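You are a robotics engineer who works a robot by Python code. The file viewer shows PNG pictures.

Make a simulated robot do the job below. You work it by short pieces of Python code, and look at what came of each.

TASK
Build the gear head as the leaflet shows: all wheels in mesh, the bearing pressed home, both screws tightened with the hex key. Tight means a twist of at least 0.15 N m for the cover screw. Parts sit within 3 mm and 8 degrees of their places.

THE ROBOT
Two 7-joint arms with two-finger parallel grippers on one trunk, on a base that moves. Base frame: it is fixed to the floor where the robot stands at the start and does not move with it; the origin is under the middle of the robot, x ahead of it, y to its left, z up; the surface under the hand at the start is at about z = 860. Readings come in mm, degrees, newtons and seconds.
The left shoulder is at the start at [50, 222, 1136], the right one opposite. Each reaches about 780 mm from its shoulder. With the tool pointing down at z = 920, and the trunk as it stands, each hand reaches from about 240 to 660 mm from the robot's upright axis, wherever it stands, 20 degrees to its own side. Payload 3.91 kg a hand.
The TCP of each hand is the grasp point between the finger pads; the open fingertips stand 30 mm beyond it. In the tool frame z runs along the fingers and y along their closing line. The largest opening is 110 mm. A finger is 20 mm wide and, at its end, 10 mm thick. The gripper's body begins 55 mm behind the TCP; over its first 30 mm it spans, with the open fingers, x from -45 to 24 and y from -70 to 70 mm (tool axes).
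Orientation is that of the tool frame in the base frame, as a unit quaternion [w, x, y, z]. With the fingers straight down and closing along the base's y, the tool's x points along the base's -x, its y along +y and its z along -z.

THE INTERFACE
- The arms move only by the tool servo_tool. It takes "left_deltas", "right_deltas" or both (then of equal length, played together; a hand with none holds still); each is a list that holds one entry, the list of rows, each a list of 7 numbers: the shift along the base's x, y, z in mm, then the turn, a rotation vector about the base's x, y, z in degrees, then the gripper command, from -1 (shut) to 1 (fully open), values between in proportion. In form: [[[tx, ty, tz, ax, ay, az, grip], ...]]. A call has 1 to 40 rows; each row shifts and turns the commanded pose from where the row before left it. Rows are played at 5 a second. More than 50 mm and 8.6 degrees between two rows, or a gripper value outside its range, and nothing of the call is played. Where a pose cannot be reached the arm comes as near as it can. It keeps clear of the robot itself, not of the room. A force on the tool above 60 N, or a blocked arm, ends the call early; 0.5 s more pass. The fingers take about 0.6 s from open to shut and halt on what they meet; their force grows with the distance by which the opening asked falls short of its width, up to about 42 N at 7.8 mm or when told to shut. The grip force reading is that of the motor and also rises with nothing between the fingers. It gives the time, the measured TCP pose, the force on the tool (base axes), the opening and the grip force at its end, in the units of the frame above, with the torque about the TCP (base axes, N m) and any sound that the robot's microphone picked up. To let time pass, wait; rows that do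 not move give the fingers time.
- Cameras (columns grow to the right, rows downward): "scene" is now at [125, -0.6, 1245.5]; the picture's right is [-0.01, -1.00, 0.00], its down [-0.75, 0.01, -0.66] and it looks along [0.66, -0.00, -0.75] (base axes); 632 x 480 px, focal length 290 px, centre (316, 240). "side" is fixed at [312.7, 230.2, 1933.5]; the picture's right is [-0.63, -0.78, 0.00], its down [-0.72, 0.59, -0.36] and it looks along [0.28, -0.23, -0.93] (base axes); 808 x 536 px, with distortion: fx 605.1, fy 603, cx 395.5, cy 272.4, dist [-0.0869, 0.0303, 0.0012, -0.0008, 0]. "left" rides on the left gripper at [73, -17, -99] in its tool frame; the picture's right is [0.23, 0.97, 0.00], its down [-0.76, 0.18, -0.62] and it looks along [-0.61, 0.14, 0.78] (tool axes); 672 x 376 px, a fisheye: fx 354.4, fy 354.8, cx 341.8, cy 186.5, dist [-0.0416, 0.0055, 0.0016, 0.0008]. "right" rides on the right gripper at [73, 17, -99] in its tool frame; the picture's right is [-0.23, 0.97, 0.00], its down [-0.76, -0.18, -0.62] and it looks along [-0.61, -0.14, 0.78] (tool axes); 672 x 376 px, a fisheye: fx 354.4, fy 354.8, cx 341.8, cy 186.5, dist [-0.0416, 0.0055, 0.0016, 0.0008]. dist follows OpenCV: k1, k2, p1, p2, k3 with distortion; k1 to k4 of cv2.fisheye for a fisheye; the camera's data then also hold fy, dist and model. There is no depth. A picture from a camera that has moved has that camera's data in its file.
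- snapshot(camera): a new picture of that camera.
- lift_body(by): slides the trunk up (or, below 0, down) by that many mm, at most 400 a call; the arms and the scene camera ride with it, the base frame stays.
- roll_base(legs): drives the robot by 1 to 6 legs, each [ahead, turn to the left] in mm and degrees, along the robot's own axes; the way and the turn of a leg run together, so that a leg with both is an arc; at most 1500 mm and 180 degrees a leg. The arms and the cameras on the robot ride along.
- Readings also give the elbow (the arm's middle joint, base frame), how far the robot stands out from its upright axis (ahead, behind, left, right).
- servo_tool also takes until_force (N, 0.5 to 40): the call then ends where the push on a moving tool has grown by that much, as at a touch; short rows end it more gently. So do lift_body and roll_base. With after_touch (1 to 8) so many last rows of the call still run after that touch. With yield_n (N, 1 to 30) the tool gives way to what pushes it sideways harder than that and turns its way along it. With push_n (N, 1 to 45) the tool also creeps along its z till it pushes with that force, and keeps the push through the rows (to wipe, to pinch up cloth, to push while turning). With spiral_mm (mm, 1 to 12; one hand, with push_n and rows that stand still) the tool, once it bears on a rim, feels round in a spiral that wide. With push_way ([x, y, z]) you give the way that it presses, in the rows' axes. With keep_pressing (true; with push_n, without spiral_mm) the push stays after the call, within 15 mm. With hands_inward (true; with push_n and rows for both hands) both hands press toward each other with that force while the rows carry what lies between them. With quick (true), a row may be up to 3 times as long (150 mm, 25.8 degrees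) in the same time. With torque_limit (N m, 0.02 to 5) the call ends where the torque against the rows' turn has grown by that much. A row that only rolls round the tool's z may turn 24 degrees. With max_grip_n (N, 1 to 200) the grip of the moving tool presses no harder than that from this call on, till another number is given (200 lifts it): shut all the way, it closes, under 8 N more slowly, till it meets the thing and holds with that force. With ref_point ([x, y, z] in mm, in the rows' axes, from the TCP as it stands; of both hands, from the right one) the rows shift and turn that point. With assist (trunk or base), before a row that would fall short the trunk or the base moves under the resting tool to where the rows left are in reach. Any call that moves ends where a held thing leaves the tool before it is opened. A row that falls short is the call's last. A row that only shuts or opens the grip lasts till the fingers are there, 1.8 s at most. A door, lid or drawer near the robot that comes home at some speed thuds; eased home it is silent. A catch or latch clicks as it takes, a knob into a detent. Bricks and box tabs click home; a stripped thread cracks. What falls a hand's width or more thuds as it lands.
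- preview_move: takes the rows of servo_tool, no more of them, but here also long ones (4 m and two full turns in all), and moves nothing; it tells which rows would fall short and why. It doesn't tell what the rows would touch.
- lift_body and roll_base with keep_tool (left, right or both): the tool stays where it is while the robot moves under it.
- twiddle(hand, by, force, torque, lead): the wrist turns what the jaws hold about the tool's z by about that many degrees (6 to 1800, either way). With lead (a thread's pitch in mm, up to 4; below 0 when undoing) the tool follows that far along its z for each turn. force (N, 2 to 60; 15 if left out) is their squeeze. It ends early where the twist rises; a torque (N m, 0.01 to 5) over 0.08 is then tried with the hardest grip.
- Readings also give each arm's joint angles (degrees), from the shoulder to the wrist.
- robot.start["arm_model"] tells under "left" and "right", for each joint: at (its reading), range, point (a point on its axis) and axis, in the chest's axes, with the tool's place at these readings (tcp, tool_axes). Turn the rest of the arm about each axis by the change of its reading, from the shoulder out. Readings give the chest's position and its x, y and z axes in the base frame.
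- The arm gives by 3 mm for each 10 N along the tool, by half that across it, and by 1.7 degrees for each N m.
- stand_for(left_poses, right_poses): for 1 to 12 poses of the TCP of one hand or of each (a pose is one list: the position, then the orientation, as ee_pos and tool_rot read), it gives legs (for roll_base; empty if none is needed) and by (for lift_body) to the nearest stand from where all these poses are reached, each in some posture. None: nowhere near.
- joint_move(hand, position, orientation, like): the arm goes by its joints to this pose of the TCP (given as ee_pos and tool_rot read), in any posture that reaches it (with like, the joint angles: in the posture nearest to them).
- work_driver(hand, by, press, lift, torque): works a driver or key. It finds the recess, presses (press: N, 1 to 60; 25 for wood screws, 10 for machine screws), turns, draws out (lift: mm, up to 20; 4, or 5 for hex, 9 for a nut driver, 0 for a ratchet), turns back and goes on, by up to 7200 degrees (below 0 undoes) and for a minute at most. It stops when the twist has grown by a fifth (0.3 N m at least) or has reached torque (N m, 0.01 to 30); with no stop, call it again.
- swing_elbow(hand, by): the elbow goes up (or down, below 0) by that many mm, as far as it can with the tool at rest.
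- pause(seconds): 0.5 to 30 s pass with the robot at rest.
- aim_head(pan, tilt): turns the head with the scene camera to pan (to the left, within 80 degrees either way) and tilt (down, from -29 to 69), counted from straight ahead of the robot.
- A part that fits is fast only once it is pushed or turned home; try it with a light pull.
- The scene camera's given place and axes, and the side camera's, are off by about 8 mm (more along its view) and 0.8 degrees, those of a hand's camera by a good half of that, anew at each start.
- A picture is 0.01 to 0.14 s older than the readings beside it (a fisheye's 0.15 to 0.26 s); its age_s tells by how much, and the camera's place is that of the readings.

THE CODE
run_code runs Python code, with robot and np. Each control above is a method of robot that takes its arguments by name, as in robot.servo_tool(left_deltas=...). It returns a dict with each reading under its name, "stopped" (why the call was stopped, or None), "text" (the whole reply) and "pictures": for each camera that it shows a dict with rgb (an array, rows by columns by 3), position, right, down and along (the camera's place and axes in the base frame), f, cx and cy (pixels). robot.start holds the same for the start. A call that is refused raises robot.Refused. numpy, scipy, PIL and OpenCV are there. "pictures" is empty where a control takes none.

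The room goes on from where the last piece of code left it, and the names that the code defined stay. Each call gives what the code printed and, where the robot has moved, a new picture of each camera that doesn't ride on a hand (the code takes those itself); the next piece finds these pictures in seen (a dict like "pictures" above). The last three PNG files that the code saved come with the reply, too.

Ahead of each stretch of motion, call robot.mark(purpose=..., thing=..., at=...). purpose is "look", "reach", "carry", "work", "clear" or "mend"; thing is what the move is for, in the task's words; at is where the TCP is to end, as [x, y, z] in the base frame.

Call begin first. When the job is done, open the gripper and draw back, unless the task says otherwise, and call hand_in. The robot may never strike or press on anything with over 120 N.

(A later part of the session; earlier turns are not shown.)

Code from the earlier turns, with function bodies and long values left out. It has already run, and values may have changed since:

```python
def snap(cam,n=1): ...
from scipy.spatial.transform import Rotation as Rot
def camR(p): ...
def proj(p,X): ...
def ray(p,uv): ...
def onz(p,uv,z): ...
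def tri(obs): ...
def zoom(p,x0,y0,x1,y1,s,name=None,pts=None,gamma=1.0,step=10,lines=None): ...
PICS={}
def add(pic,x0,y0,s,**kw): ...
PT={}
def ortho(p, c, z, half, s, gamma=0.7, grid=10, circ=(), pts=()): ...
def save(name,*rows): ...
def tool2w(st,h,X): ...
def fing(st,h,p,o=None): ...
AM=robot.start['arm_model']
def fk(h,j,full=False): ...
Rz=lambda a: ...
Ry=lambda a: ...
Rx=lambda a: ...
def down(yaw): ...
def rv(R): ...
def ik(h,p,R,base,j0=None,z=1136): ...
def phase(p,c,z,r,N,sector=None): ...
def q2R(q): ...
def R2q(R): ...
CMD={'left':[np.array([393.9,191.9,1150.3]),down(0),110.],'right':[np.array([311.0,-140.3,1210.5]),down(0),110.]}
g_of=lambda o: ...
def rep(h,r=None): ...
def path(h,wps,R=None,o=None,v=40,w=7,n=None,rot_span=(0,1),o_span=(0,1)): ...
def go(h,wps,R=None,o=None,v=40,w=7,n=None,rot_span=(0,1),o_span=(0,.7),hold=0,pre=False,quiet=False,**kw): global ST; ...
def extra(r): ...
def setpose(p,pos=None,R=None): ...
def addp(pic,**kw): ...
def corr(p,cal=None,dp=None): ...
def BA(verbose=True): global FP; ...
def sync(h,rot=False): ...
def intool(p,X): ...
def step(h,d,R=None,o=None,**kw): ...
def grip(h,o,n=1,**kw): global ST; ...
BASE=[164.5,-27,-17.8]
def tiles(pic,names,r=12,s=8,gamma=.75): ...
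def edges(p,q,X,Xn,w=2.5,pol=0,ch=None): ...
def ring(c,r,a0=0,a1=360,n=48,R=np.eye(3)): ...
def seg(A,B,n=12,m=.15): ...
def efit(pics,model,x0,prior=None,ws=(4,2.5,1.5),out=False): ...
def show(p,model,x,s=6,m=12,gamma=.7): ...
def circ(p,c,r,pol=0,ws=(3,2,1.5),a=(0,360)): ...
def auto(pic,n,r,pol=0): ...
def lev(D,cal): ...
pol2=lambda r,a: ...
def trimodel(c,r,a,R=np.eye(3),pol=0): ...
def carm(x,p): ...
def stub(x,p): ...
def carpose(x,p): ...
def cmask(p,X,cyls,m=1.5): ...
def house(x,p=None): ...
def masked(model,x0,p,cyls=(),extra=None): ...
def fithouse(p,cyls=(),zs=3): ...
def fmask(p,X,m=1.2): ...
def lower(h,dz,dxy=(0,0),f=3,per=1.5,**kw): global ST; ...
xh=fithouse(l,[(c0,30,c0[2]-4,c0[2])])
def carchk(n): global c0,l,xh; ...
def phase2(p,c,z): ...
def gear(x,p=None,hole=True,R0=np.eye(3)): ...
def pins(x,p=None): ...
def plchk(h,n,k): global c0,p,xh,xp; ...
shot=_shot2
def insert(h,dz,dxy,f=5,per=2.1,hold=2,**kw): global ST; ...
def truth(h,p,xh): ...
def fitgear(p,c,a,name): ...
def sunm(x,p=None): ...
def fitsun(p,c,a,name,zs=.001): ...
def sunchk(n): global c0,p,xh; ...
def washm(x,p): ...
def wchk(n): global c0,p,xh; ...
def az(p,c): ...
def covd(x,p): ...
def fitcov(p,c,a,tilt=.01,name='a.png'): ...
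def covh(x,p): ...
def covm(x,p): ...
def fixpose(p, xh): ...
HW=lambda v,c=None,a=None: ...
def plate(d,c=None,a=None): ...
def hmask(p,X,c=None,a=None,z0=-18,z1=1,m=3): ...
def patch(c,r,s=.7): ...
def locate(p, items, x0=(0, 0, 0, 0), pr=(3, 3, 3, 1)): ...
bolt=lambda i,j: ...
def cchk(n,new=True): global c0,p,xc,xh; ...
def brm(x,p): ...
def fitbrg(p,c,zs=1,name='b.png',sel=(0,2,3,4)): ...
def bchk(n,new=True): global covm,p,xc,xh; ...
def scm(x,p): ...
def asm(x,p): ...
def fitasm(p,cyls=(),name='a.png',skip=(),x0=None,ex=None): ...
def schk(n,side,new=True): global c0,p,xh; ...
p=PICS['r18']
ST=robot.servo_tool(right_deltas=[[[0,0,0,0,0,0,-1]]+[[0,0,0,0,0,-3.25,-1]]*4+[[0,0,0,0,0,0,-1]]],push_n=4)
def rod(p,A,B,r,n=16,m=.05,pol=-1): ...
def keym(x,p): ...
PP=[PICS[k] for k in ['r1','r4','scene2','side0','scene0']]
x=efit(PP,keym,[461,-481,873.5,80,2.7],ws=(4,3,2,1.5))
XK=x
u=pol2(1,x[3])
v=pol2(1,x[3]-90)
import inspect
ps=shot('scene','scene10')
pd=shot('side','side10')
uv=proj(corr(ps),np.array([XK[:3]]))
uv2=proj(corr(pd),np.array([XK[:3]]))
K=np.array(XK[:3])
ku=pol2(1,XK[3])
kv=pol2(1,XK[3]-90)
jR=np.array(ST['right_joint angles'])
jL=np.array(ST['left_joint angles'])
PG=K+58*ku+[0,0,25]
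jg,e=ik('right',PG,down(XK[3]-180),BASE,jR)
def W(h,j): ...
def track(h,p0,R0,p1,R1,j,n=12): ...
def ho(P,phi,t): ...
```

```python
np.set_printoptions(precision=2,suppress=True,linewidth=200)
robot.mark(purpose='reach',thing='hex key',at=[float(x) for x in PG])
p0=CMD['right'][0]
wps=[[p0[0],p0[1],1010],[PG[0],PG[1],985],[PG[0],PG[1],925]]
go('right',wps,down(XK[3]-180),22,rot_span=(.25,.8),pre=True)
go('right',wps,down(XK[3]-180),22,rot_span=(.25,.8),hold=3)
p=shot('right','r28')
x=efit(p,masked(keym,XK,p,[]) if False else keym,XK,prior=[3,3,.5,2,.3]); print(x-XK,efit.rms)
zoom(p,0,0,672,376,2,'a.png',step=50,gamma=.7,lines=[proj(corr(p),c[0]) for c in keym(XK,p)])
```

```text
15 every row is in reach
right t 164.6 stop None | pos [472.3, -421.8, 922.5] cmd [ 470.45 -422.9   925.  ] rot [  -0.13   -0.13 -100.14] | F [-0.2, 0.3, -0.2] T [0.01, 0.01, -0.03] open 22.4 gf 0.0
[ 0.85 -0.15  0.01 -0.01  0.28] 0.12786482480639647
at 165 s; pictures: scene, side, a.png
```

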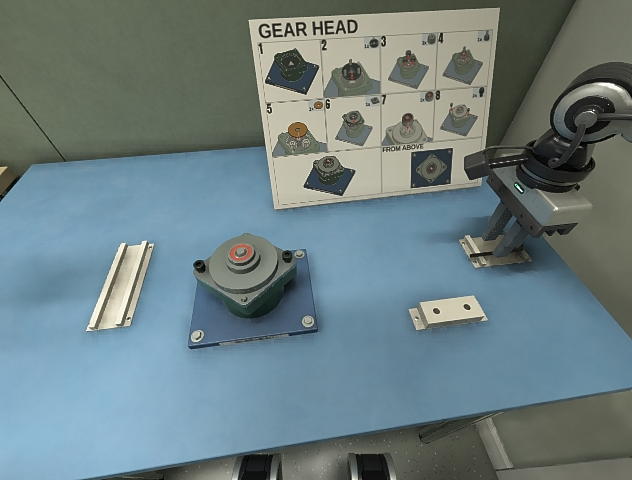

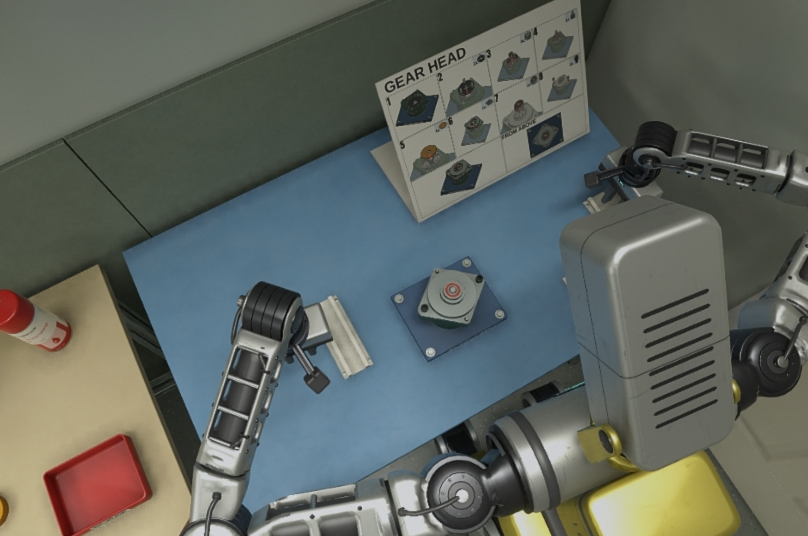

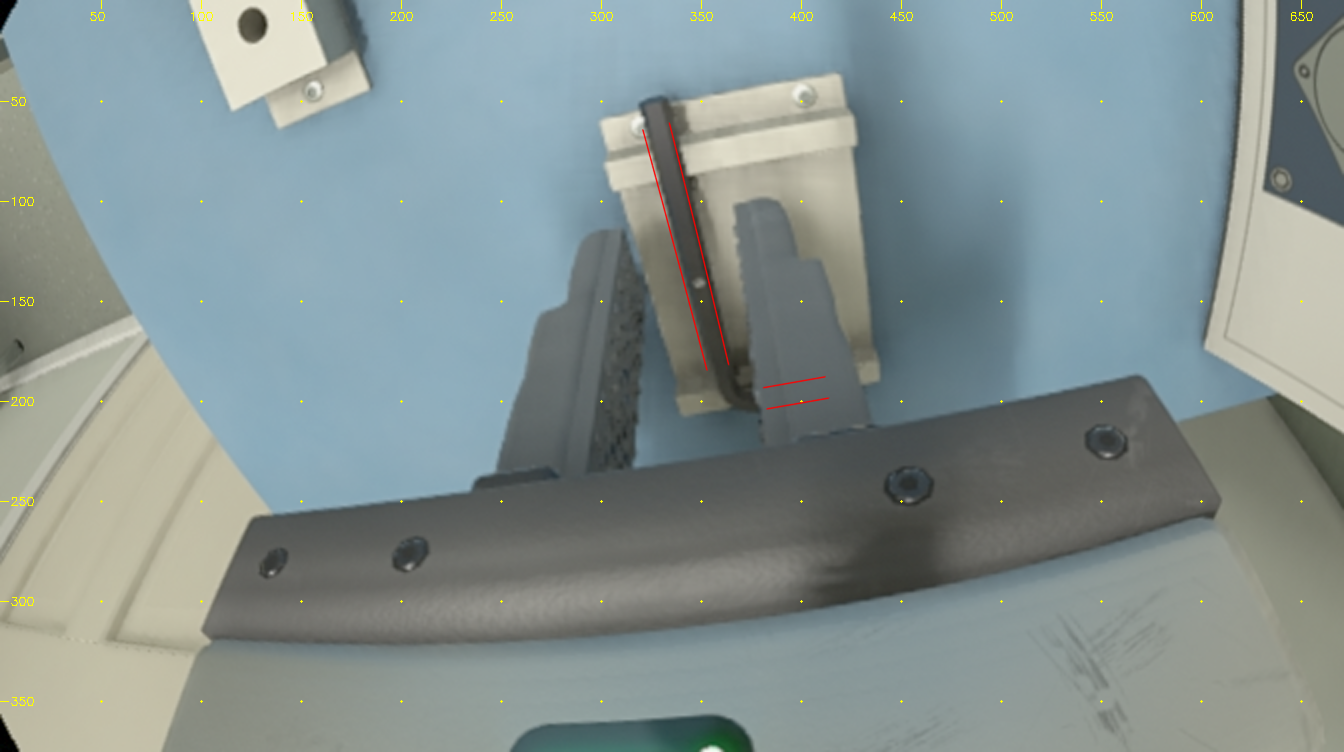

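```python
p=PICS['r28']; xk=x.copy()
q=corr(p)
Kk=xk[:3]
pts=proj(q,np.array([Kk+ku*s for s in (0,48,58,68,91)]))
zoom(p,290,30,440,215,6,'a.png',gamma=.6,pts=pts)
print('key in tool',intool(p,np.array([Kk,Kk+58*ku,Kk+91*ku])))
for uv in [(310,93),(345,85),(400,76),(310,82),(345,74),(308,72),(345,64)]:
    for z in (862,872.5):
        X=onz(q,np.array(uv,float),z); print(uv,z,((X-Kk)@ku).round(1),end=' | ')
    print()
```

```text
key in tool [[-59.27  -0.8   47.04]
 [ -1.27  -0.78  46.88]
 [ 31.73  -0.76  46.79]]
(310, 93) 862 65.8 | (310, 93) 872.5 70.0 | 
(345, 85) 862 66.0 | (345, 85) 872.5 70.3 | 
(400, 76) 862 65.4 | (400, 76) 872.5 69.6 | 
(310, 82) 862 71.7 | (310, 82) 872.5 75.5 | 
(345, 74) 862 71.9 | (345, 74) 872.5 75.7 | 
(308, 72) 862 77.2 | (308, 72) 872.5 80.7 | 
(345, 64) 862 77.1 | (345, 64) 872.5 80.6 |
at 165 s; pictures: a.png
```

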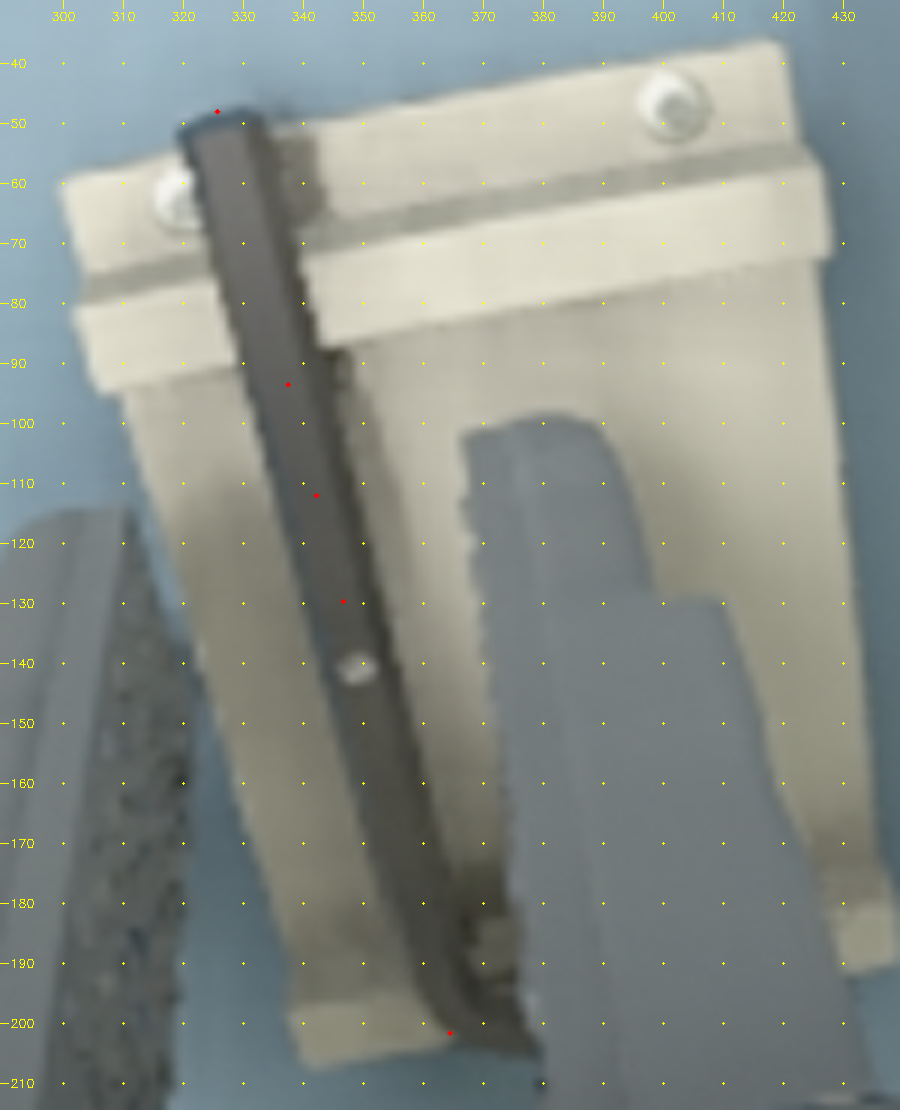

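```python
d=-2.8*ku-0.8*kv+np.array([0,0,-23.5])
step('right',d,o=16,n=6,hold=2,until_force=6)
p=shot('right','r29'); q=corr(p)
def keyl(x,p):
    K=np.array(x[:3]); u=pol2(1,x[3]); return rod(p,K+10*u,K+88*u,x[4],40)
m=masked(keyl,xk,p)
x=efit(p,m,xk,prior=[3,3,.3,1,.2]); print(x-xk,efit.rms)
print('key in tool',intool(p,np.array([x[:3],x[:3]+58*pol2(1,x[3]),x[:3]+91*pol2(1,x[3])])))
zoom(p,260,20,460,240,5,'a.png',gamma=.6,pts=np.vstack([proj(q,c[0]) for c in m(x,p)]+[proj(q,np.array([x[:3]+91*ku]))]))
```

```text
right t 166.4 stop None | pos [471.7, -425.9, 898.4] cmd [ 469.17 -425.51  901.5 ] rot [  -0.13   -0.13 -100.14] | F [0.1, -0.9, 0.6] T [0.03, 0.0, -0.01] open 16.3 gf 0.1
['left_mean force: [0.07, 0.13, -0.24]', 'right_mean force: [0.0, 0.0, -0.07]', "right joints allow a turn about the tool's z of: [220.0, -120.0]"]
[ 0.4  -0.07  0.    0.    0.03] 0.08391500858121315
key in tool [[-55.19  -0.52  22.93]
 [  2.81  -0.48  22.77]
 [ 35.81  -0.46  22.67]]
at 166 s; pictures: scene, side, a.png
```

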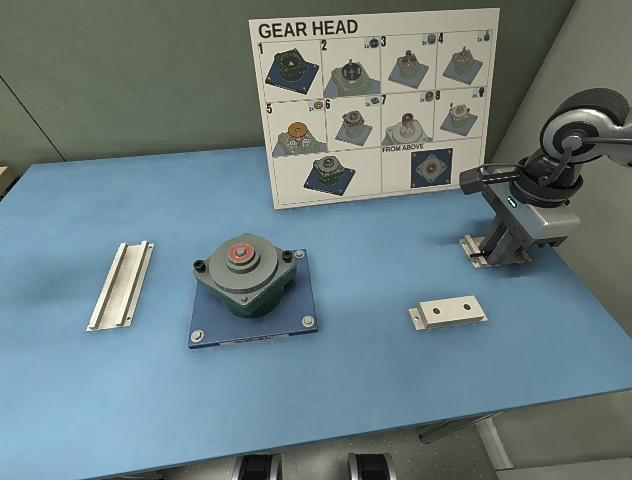

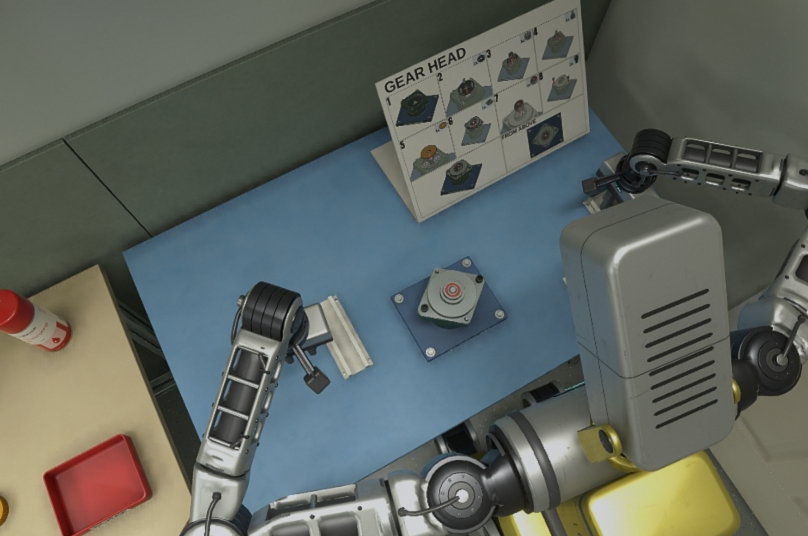

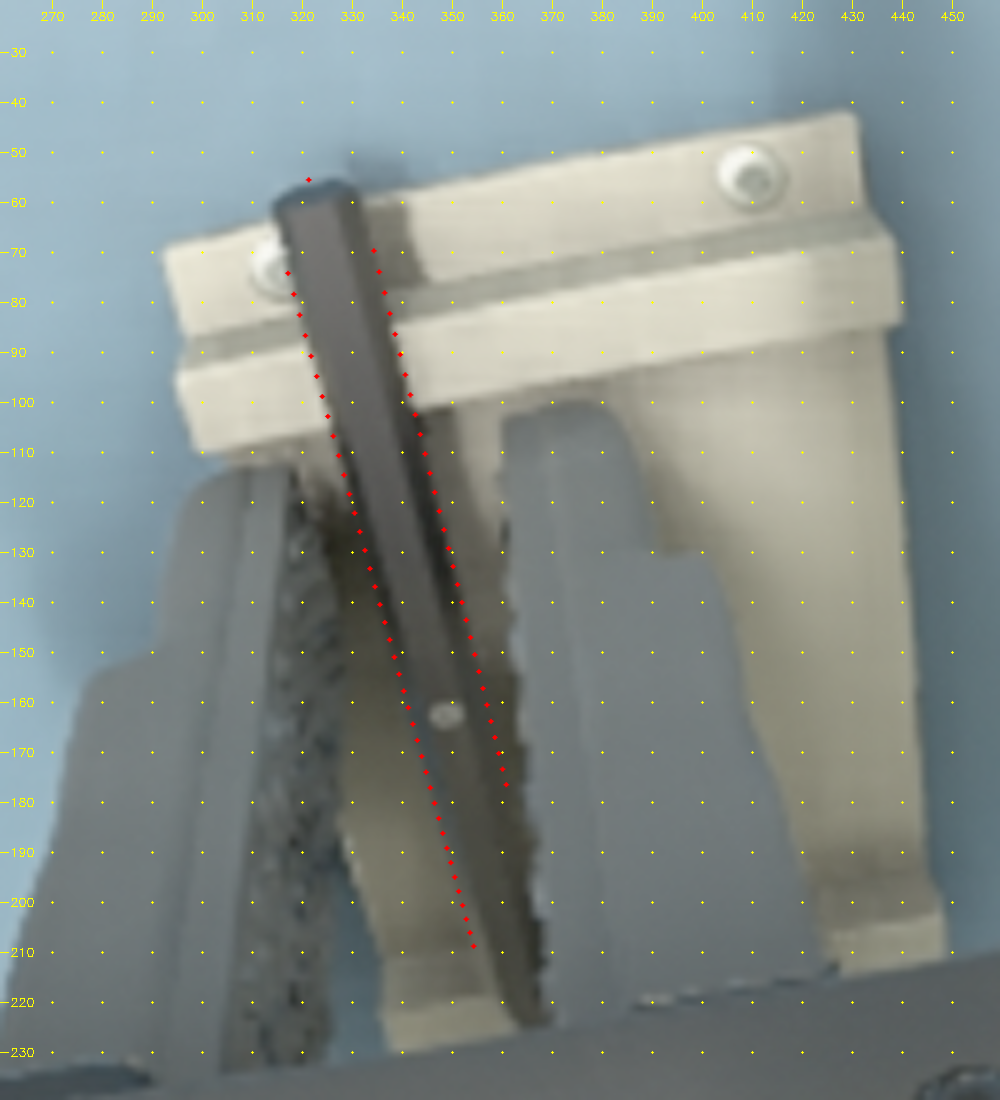

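```python
KPICK=[CMD['right'][0].copy(),CMD['right'][1].copy()]; xk29=x.copy()
grip('right',0,1,max_grip_n=25)
p=shot('right','r30'); q=corr(p)
zoom(p,260,20,460,240,5,'a.png',gamma=.6)
ps=shot('scene','scene11'); zoom(ps,450,200,560,280,8,'b.png',gamma=.7)
print(ST['right_joint angles'])
for P,phi,t in (([555,-160,1005],40,45),([555,-160,1005],30,45),([550,-180,1000],30,50)):
    pr,RR,pl,RL=ho(P,phi,t)
    j,w,mm,a=track('right',PG+[0,0,60],CMD['right'][1],pr,RR,np.array(ST['right_joint angles']))
    j2,w2,mm2,a2=track('left',CMD['left'][0],CMD['left'][1],pl,RL,jL)
    print(P,phi,t,'R',j.round(),'%.1f m%.0f a%.0f'%(w,mm,a),W('right',j)[3].round(),W('right',j)[5].round(),'| L',j2.round(),'%.1f m%.0f a%.0f'%(w2,mm2,a2),W('left',j2)[3].round(),W('left',j2)[5].round())
    go('right',[CMD['right'][0]+[0,0,70],pr],RR,rot_span=(.2,1),pre=True)
    go('left',[pl-60*RL[:,2],pl],RL,rot_span=(0,.7),pre=True)
```

```text
right t 167.6 stop None | pos [471.7, -425.9, 898.4] cmd [ 469.17 -425.51  901.5 ] rot [  -0.13   -0.13 -100.14] | F [-0.2, -0.7, -0.4] T [0.0, 0.0, -0.01] open 5.9 gf 26.3
['left_mean force: [-0.03, -0.08, 0.19]', 'right_mean force: [-0.26, 0.15, 0.16]', "right joints allow a turn about the tool's z of: [220.0, -120.0]"]
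[100.6, 61.8, -112.1, 109.4, -89.6, 76.4, -51.0]
[555, -160, 1005] 40 45 R [ 108.   44. -105.  127. -107.   41. -143.] 0.0 m11 a143 [ 294. -503. 1202.] [ 439. -258. 1157.] | L [ 83.  29. -72.  84. 124. -85.  24.] 0.0 m9 a55 [ 575.  208. 1110.] [ 684.  -51. 1174.]
39 every row is in reach
17 every row is in reach
[555, -160, 1005] 30 45 R [ 110.   41. -106.  131. -118.   47. -122.] 0.0 m10 a134 [ 305. -493. 1212.] [ 423. -236. 1157.] | L [ 84.  23. -73.  75. 125. -94.  15.] 0.0 m9 a61 [ 577.  178. 1112.] [ 701.  -76. 1174.]
36 every row is in reach
19 every row is in reach
[550, -180, 1000] 30 50 R [ 109.   43. -104.  129. -109.   50. -132.] 0.0 m12 a133 [ 296. -501. 1207.] [ 430. -249. 1165.] | L [ 82.  20. -72.  71. 127. -93.  13.] 0.0 m9 a64 [ 576.  163. 1101.] [ 709.  -89. 1154.]
36 every row is in reach
20 every row is in reach
at 168 s; pictures: scene, side, a.png, b.png
```

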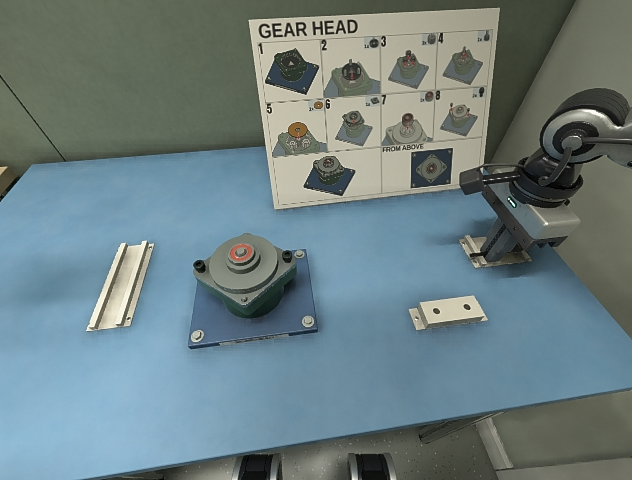

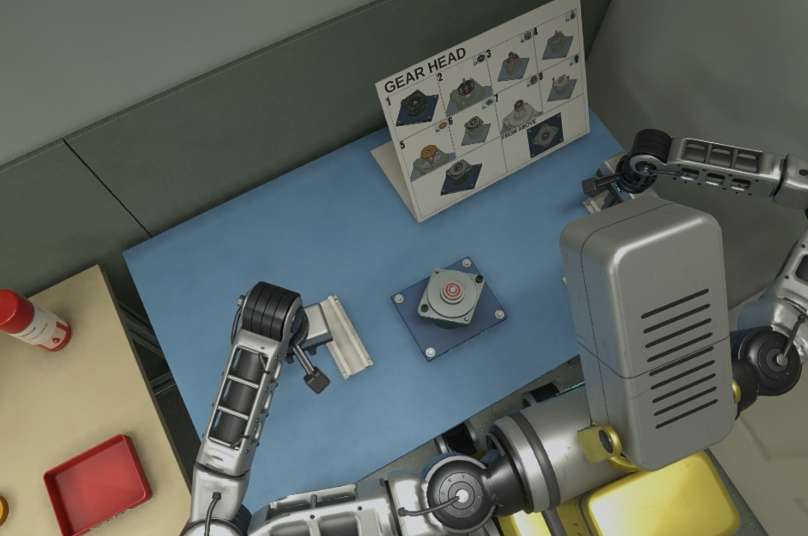

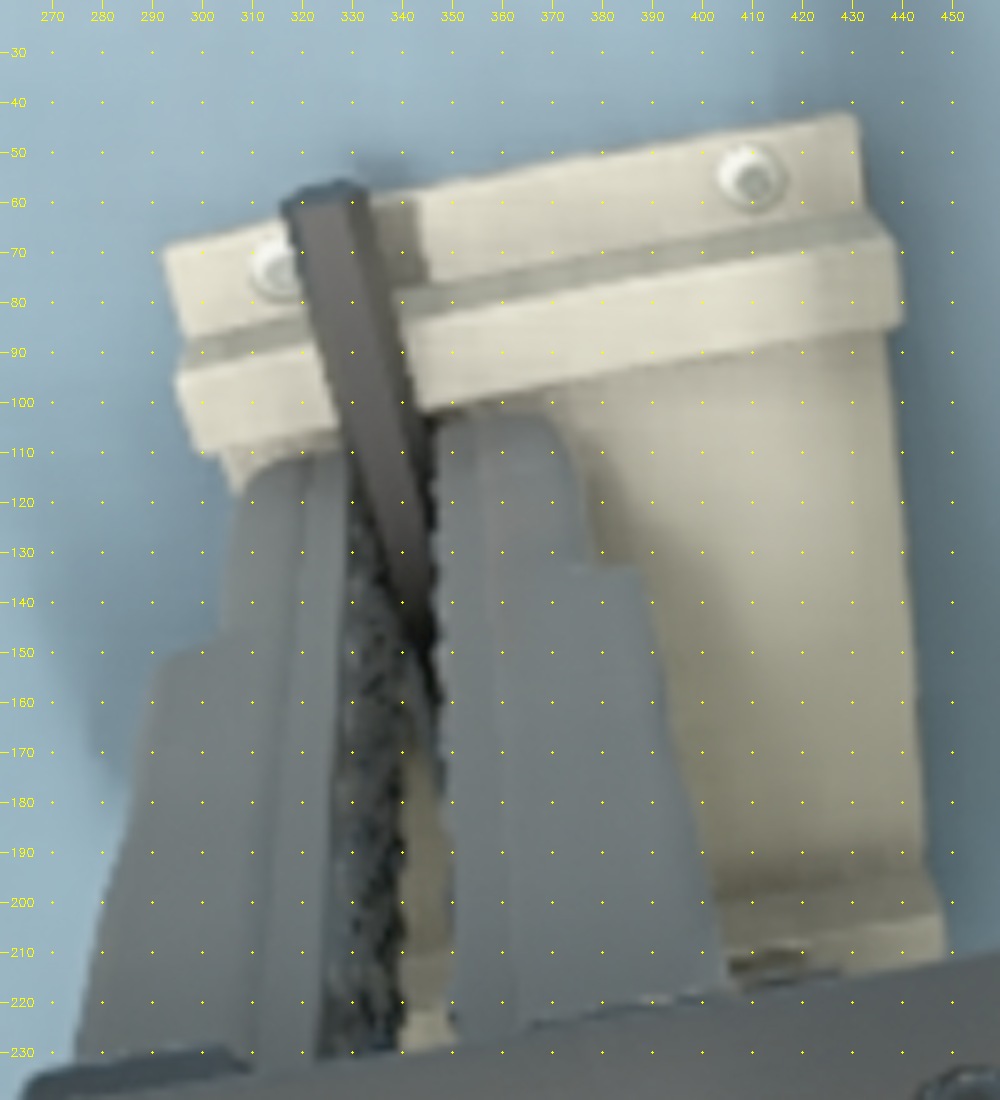

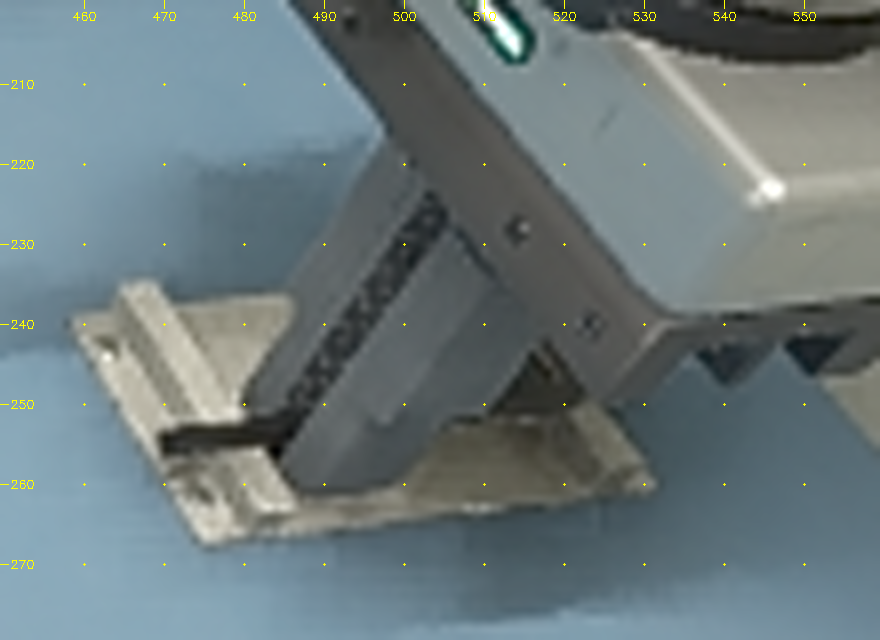

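```python
def go2(aL,aR,n,hold=0,pre=False,**kw):
    global ST
    rl,el=path('left',n=n,**aL); rr,er=path('right',n=n,**aR)
    rl+=[[0,0,0,0,0,0,rl[-1][6]]]*hold; rr+=[[0,0,0,0,0,0,rr[-1][6]]]*hold
    if pre:
        print('max',[ (np.linalg.norm(np.array(r)[:,:3],axis=1).max().round(1),np.linalg.norm(np.array(r)[:,3:6],axis=1).max().round(1)) for r in (rl,rr)])
        print(len(rl),robot.preview_move(left_deltas=[rl],right_deltas=[rr])['text']); return rl,rr
    ST=robot.servo_tool(left_deltas=[rl],right_deltas=[rr],**kw); CMD['left']=el; CMD['right']=er
    rep('left'); rep('right'); print(extra(ST)); return ST
pr,RR,pl,RL=ho([555,-160,1005],35,45)
KinR=np.array([-55.5,0,23])
Kw=pr+RR@KinR
plf=Kw+5*RL[:,2]; plp=Kw-40*RL[:,2]
print(pr,Kw,plf,plp)
aL=dict(wps=[plp-50*RL[:,2],plp],R=RL,o=26,rot_span=(0,.8))
aR=dict(wps=[CMD['right'][0]+[0,0,70],pr],R=RR,rot_span=(.15,1))
rl,rr=go2(aL,aR,30,hold=3,pre=True)
# clearance of the key and left fingertips on the way
def roll(h,rows):
    p,R=CMD[h][0].copy(),CMD[h][1].copy(); out=[]
    for r in rows:
        p=p+r[:3]; R=Rot.from_rotvec(np.radians(r[3:6])).as_matrix()@R; out.append((p,R))
    return out
for i,((a,A),(b,B)) in enumerate(zip(roll('left',rl),roll('right',rr))):
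    kp=np.array([b+B@np.array(c) for c in (KinR,KinR+[91,0,0],KinR+[0,33,0])])
    if i%2==0: print(i,a.round(),b.round(),'key z',kp[:,2].round(),'in left',((kp-a)@A).round().tolist())
```

```text
[ 540.52 -170.14 1022.68] [ 585.99 -138.3  1045.66] [ 583.09 -140.33 1042.12] [ 609.16 -122.08 1073.94]
max [(np.float64(18.3), np.float64(3.6)), (np.float64(16.3), np.float64(8.2))]
33 every row is in reach
0 [ 580.  214. 1050.] [ 469. -426.  903.] key z [880. 880. 880.] in left [[-102.0, -696.0, 173.0], [-89.0, -606.0, 173.0], [-135.0, -692.0, 173.0]]
2 [ 582.  205. 1052.] [ 469. -426.  911.] key z [888. 888. 888.] in left [[-115.0, -681.0, 185.0], [-100.0, -591.0, 183.0], [-148.0, -676.0, 185.0]]
4 [ 585.  189. 1055.] [ 469. -426.  926.] key z [903. 903. 903.] in left [[-138.0, -652.0, 205.0], [-119.0, -563.0, 198.0], [-170.0, -645.0, 204.0]]
6 [ 589.  166. 1059.] [ 470. -424.  946.] key z [924. 923. 925.] in left [[-169.0, -609.0, 227.0], [-140.0, -523.0, 216.0], [-201.0, -599.0, 223.0]]
8 [ 594.  138. 1064.] [ 474. -410.  967.] key z [946. 942. 948.] in left [[-201.0, -541.0, 247.0], [-156.0, -463.0, 233.0], [-230.0, -526.0, 239.0]]
10 [ 600.  107. 1070.] [ 481. -385.  979.] key z [961. 953. 965.] in left [[-226.0, -451.0, 262.0], [-163.0, -386.0, 251.0], [-249.0, -431.0, 249.0]]
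12 [ 606.   73. 1077.] [ 489. -355.  986.] key z [972. 958. 978.] in left [[-237.0, -352.0, 266.0], [-160.0, -304.0, 265.0], [-251.0, -329.0, 247.0]]
14 [ 612.   38. 1083.] [ 497. -325.  992.] key z [984. 961. 992.] in left [[-230.0, -255.0, 253.0], [-145.0, -226.0, 268.0], [-234.0, -232.0, 230.0]]
16 [ 619.    3. 1090.] [ 506. -294.  998.] key z [ 997.  965. 1006.] in left [[-205.0, -169.0, 226.0], [-122.0, -156.0, 262.0], [-197.0, -149.0, 202.0]]
18 [ 625.  -31. 1096.] [ 514. -264. 1004.] key z [1010.  968. 1018.] in left [[-164.0, -101.0, 193.0], [-92.0, -100.0, 248.0], [-147.0, -86.0, 169.0]]
20 [ 630.  -63. 1101.] [ 522. -237. 1009.] key z [1021.  971. 1028.] in left [[-115.0, -53.0, 158.0], [-60.0, -56.0, 230.0], [-90.0, -43.0, 139.0]]
22 [ 632.  -91. 1102.] [ 529. -213. 1014.] key z [1031.  974. 1036.] in left [[-66.0, -23.0, 123.0], [-29.0, -26.0, 206.0], [-36.0, -17.0, 110.0]]
24 [ 625. -111. 1093.] [ 534. -193. 1018.] key z [1038.  977. 1041.] in left [[-30.0, -8.0, 86.0], [-9.0, -11.0, 175.0], [2.0, -5.0, 79.0]]
26 [ 615. -118. 1081.] [ 538. -179. 1021.] key z [1043.  980. 1044.] in left [[-11.0, -3.0, 57.0], [-3.0, -4.0, 148.0], [22.0, -2.0, 54.0]]
28 [ 610. -122. 1075.] [ 540. -171. 1022.] key z [1045.  981. 1045.] in left [[-1.0, -0.0, 42.0], [-0.0, -0.0, 133.0], [32.0, -0.0, 42.0]]
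30 [ 609. -122. 1074.] [ 541. -170. 1023.] key z [1046.  981. 1046.] in left [[0.0, -0.0, 40.0], [0.0, 0.0, 131.0], [33.0, -0.0, 40.0]]
32 [ 609. -122. 1074.] [ 541. -170. 1023.] key z [1046.  981. 1046.] in left [[0.0, -0.0, 40.0], [0.0, 0.0, 131.0], [33.0, -0.0, 40.0]]
at 168 s; pictures: scene, side
```

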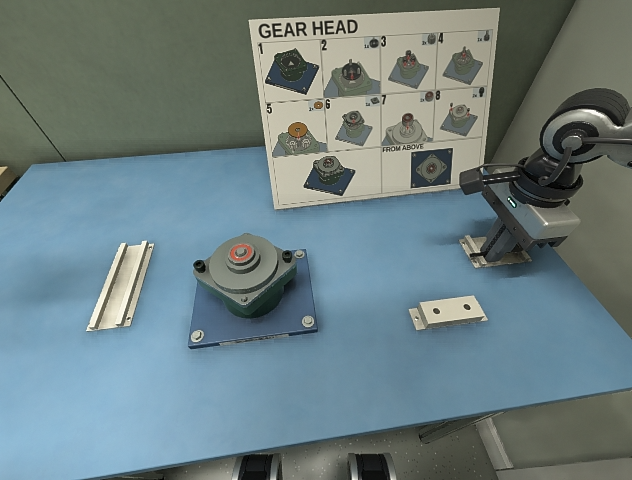

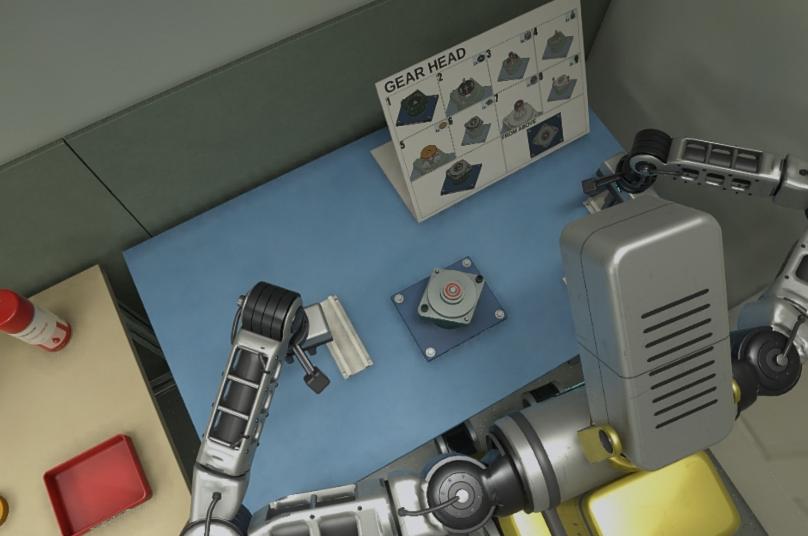

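```python
qs=corr(PICS['scene11'])
E=np.array([onz(qs,np.array(uv,float),860) for uv in [(33,164),(150,155),(262,147)]]); print('far edge',E)
aL=dict(wps=[plp-25*RL[:,2],plp],R=RL,o=26,rot_span=(0,.85))
rl,rr=go2(aL,aR,30,hold=3,pre=True)
nrm=np.cross(E[0]-E[2],[0,0,1]); nrm/=np.linalg.norm(nrm); nrm*=np.sign(nrm[0])
cl=min((E[0]-(a-190*A[:,2]))@nrm for a,A in roll('left',rl)); print('wrist to far edge',cl)
if cl>90:
    robot.mark(purpose='carry',thing='hex key',at=[float(x) for x in pr])
    go2(aL,aR,30,hold=3)
    pL=shot('left','l40'); pR=shot('right','r31'); ps=shot('scene','scene12')
    Kr=lambda pR,c: pR['tcp']+(pR['R']@(KinR+np.array(c,float)).T).T
    P3=Kr(pR,[[90.5,0,0],[0,0,0],[0,33,0]])
    zoom(pL,0,0,672,376,2,'a.png',step=50,gamma=.7,lines=[proj(corr(pL),P3)])
    zoom(pR,0,0,672,376,2,'b.png',step=50,gamma=.7,lines=[proj(corr(pR),P3)])
```

```text
far edge [[1007.93  362.37  860.  ]
 [ 963.02  113.68  860.  ]
 [ 914.5  -139.81  860.  ]]
max [(np.float64(17.5), np.float64(3.4)), (np.float64(16.3), np.float64(8.2))]
33 every row is in reach
wrist to far edge 201.79892703688495
left t 174.3 stop None | pos [609.6, -122.9, 1073.6] cmd [ 609.16 -122.08 1073.94] rot [-41.45  21.09 -51.94] | F [-0.8, 0.4, -0.6] T [0.0, 0.01, 0.04] open 24.9 gf 0.0
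right t 174.3 stop None | pos [541.3, -171.4, 1019.5] cmd [ 540.52 -170.14 1022.68] rot [ 13.73 -43.45  33.31] | F [-0.1, 0.2, 0.8] T [0.02, 0.0, -0.02] open 5.9 gf 26.0
['left_mean force: [0.1, -0.17, -0.31]', 'right_mean force: [0.06, 0.17, 0.02]', "left joints allow a turn about the tool's z of: [190.0, -170.0]", "right joints allow a turn about the tool's z of: [360.0, -110.0]"]
at 174 s; pictures: scene, side, a.png, b.png
```

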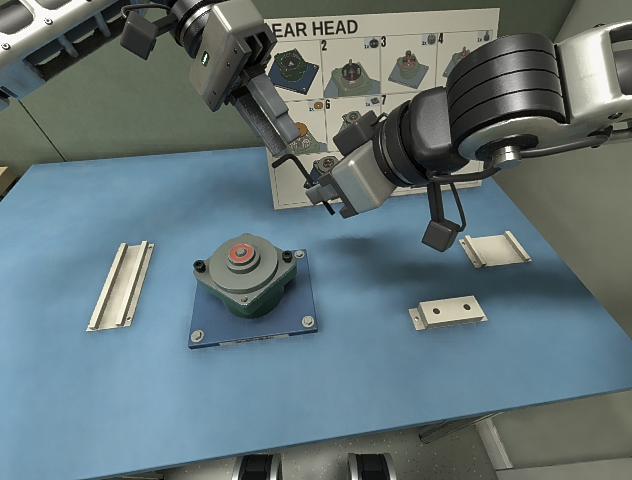

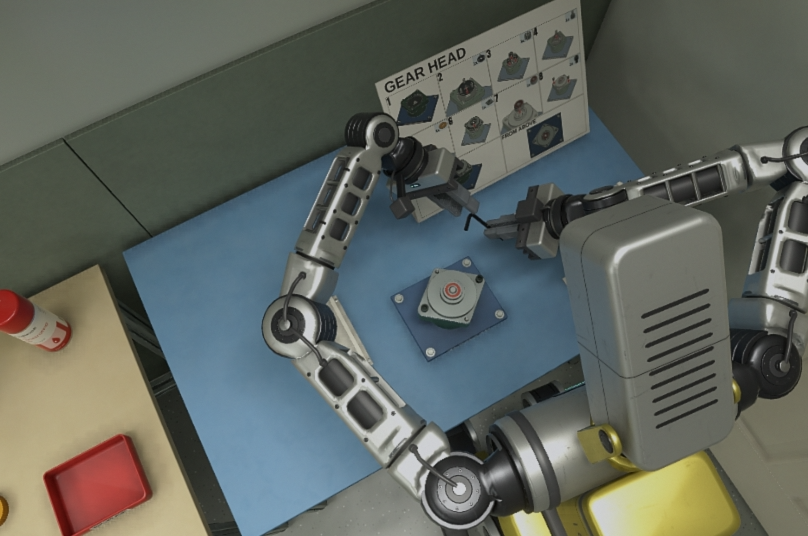

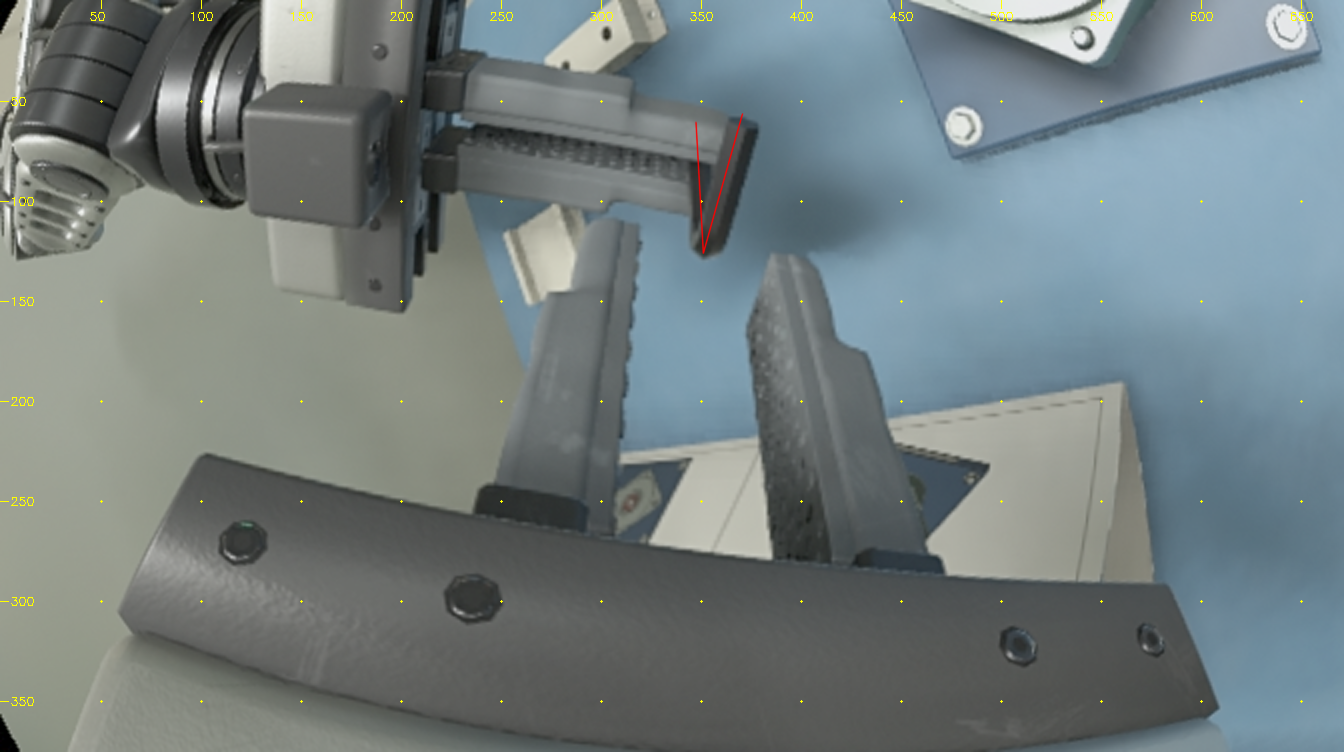

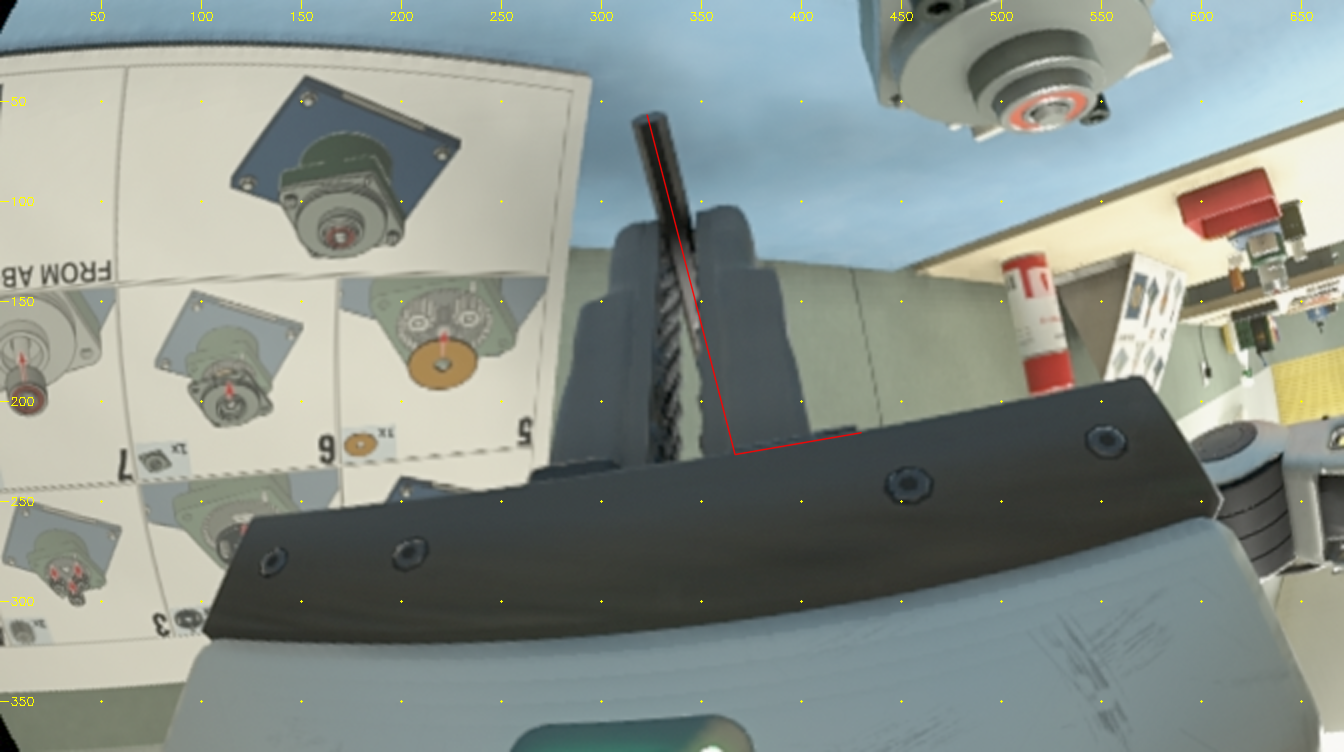

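```python
print('kin',intool(pL,P3)); print(rv(pL['R']@RL.T),rv(pR['R']@RR.T))
def keyg(x,p,R=RR):
    K=np.array(x[:3]); u=R[:,0]; v=R[:,1]
    return rod(p,K+10*u,K+40*u,3.2,12)+rod(p,K+10*v,K+28*v,3.2,12)
x0=P3[1]
ims=[]
for pp in (pL,ps,shot('side','side12')):
    L=[proj(corr(pp),c[0]) for c in keyg(x0,pp)]+[proj(corr(pp),P3)]
    A=np.vstack(L); m=25
    s=8 if pp is not pL else 7
    F=[proj(corr(pp),pL['tcp']+np.array([[-10,sg*12.5,-20],[-10,sg*12.5,30],[10,sg*12.5,30],[10,sg*12.5,-20]])@pL['R'].T) for sg in (1,-1)]
    ims.append(zoom(pp,A[:,0].min()-m,A[:,1].min()-m,A[:,0].max()+m,A[:,1].max()+m,s,gamma=.7,lines=L+F))
save('a.png',ims[0]); save('b.png',ims[1]); save('c.png',ims[2])
```

```text
kin [[  0.4    1.55 132.54]
 [ -0.1    2.    42.04]
 [ 32.9    1.94  41.86]]
[-0.16 -0.33  0.29] [-0.09  0.08  0.13]
at 174 s; pictures: a.png, b.png, c.png
```

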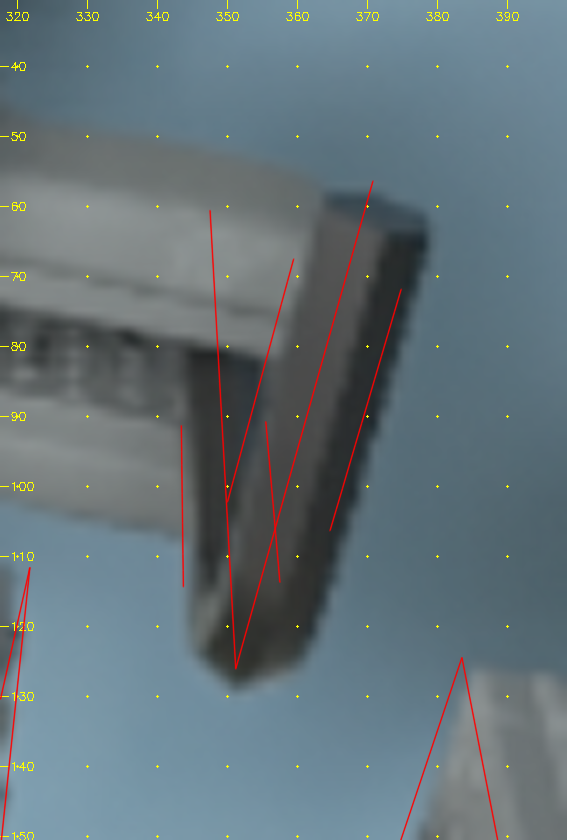

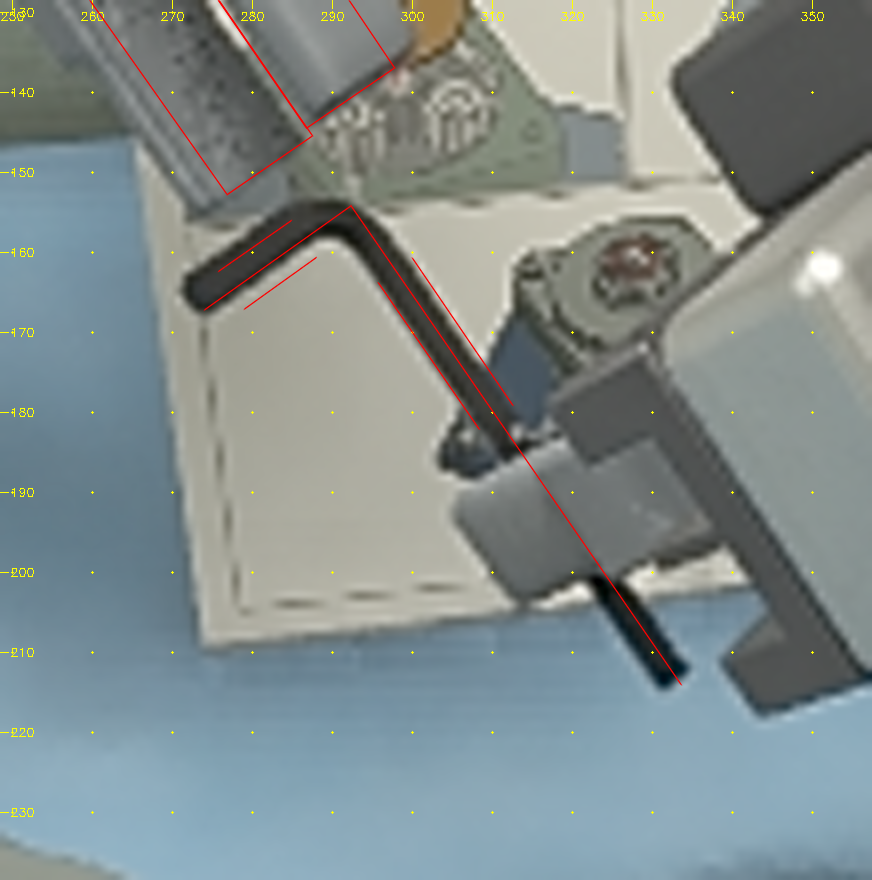

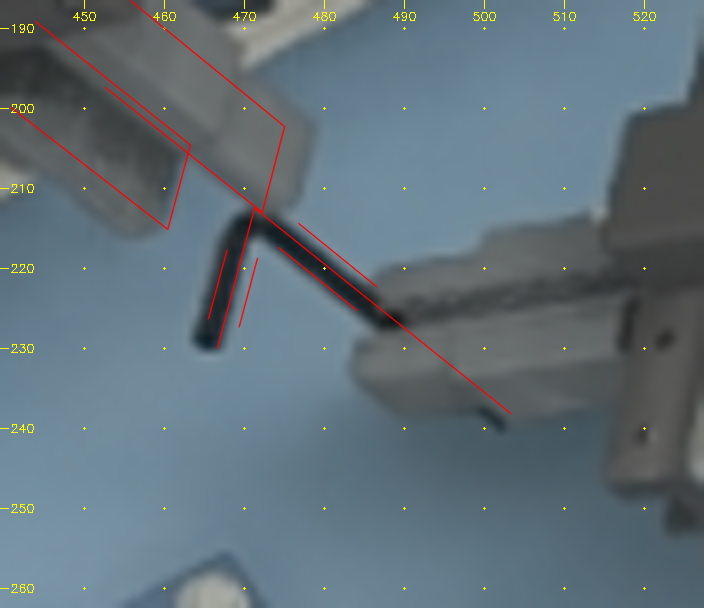

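```python
d=RL@np.array([0.6,2.0,46.])
step('left',d,o=18,n=7,pre=True)
robot.mark(purpose='reach',thing='hex key',at=[float(x) for x in CMD['left'][0]+d])
step('left',d,o=18,n=7,hold=2,until_force=6)
pL=shot('left','l41'); pR=shot('right','r32'); ps=shot('scene','scene13'); pd=shot('side','side13')
KinR=np.array([-57.3,0,23]); P3=Kr(pR,[[92,0,0],[0,0,0],[0,33,0]])
print('kin',intool(pL,P3))
def three(pL,ps,pd,P3):
    ims=[]; o=pL['st']['left_opening']/2
    for pp in (pL,ps,pd):
        L=[proj(corr(pp),P3)]
        A=np.vstack(L); m=25
        s=8 if pp is not pL else 6
        F=[proj(corr(pp),pL['tcp']+np.array([[-10,sg*o,-20],[-10,sg*o,30],[10,sg*o,30],[10,sg*o,-20]])@pL['R'].T) for sg in (1,-1)]
        ims.append(zoom(pp,A[:,0].min()-m,A[:,1].min()-m,A[:,0].max()+m,A[:,1].max()+m,s,gamma=.7,lines=L+F))
    save('a.png',ims[0]); save('b.png',ims[1]); save('c.png',ims[2])
three(pL,ps,pd,P3)
```

```text
7 every row is in reach
left t 176.9 stop None | pos [583.1, -140.1, 1039.8] cmd [ 583.33 -139.43 1040.  ] rot [-41.45  21.09 -51.94] | F [0.3, 0.4, -0.1] T [-0.01, 0.0, 0.01] open 18.9 gf 0.0
['left_mean force: [0.08, -0.05, -0.16]', 'right_mean force: [-0.19, -0.16, -0.73]', "left joints allow a turn about the tool's z of: [200.0, -170.0]"]
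kin [[-1.1   0.09 86.05]
 [-1.76  0.52 -5.94]
 [31.23  0.49 -6.18]]
at 177 s; pictures: scene, side, a.png, b.png, c.png
```

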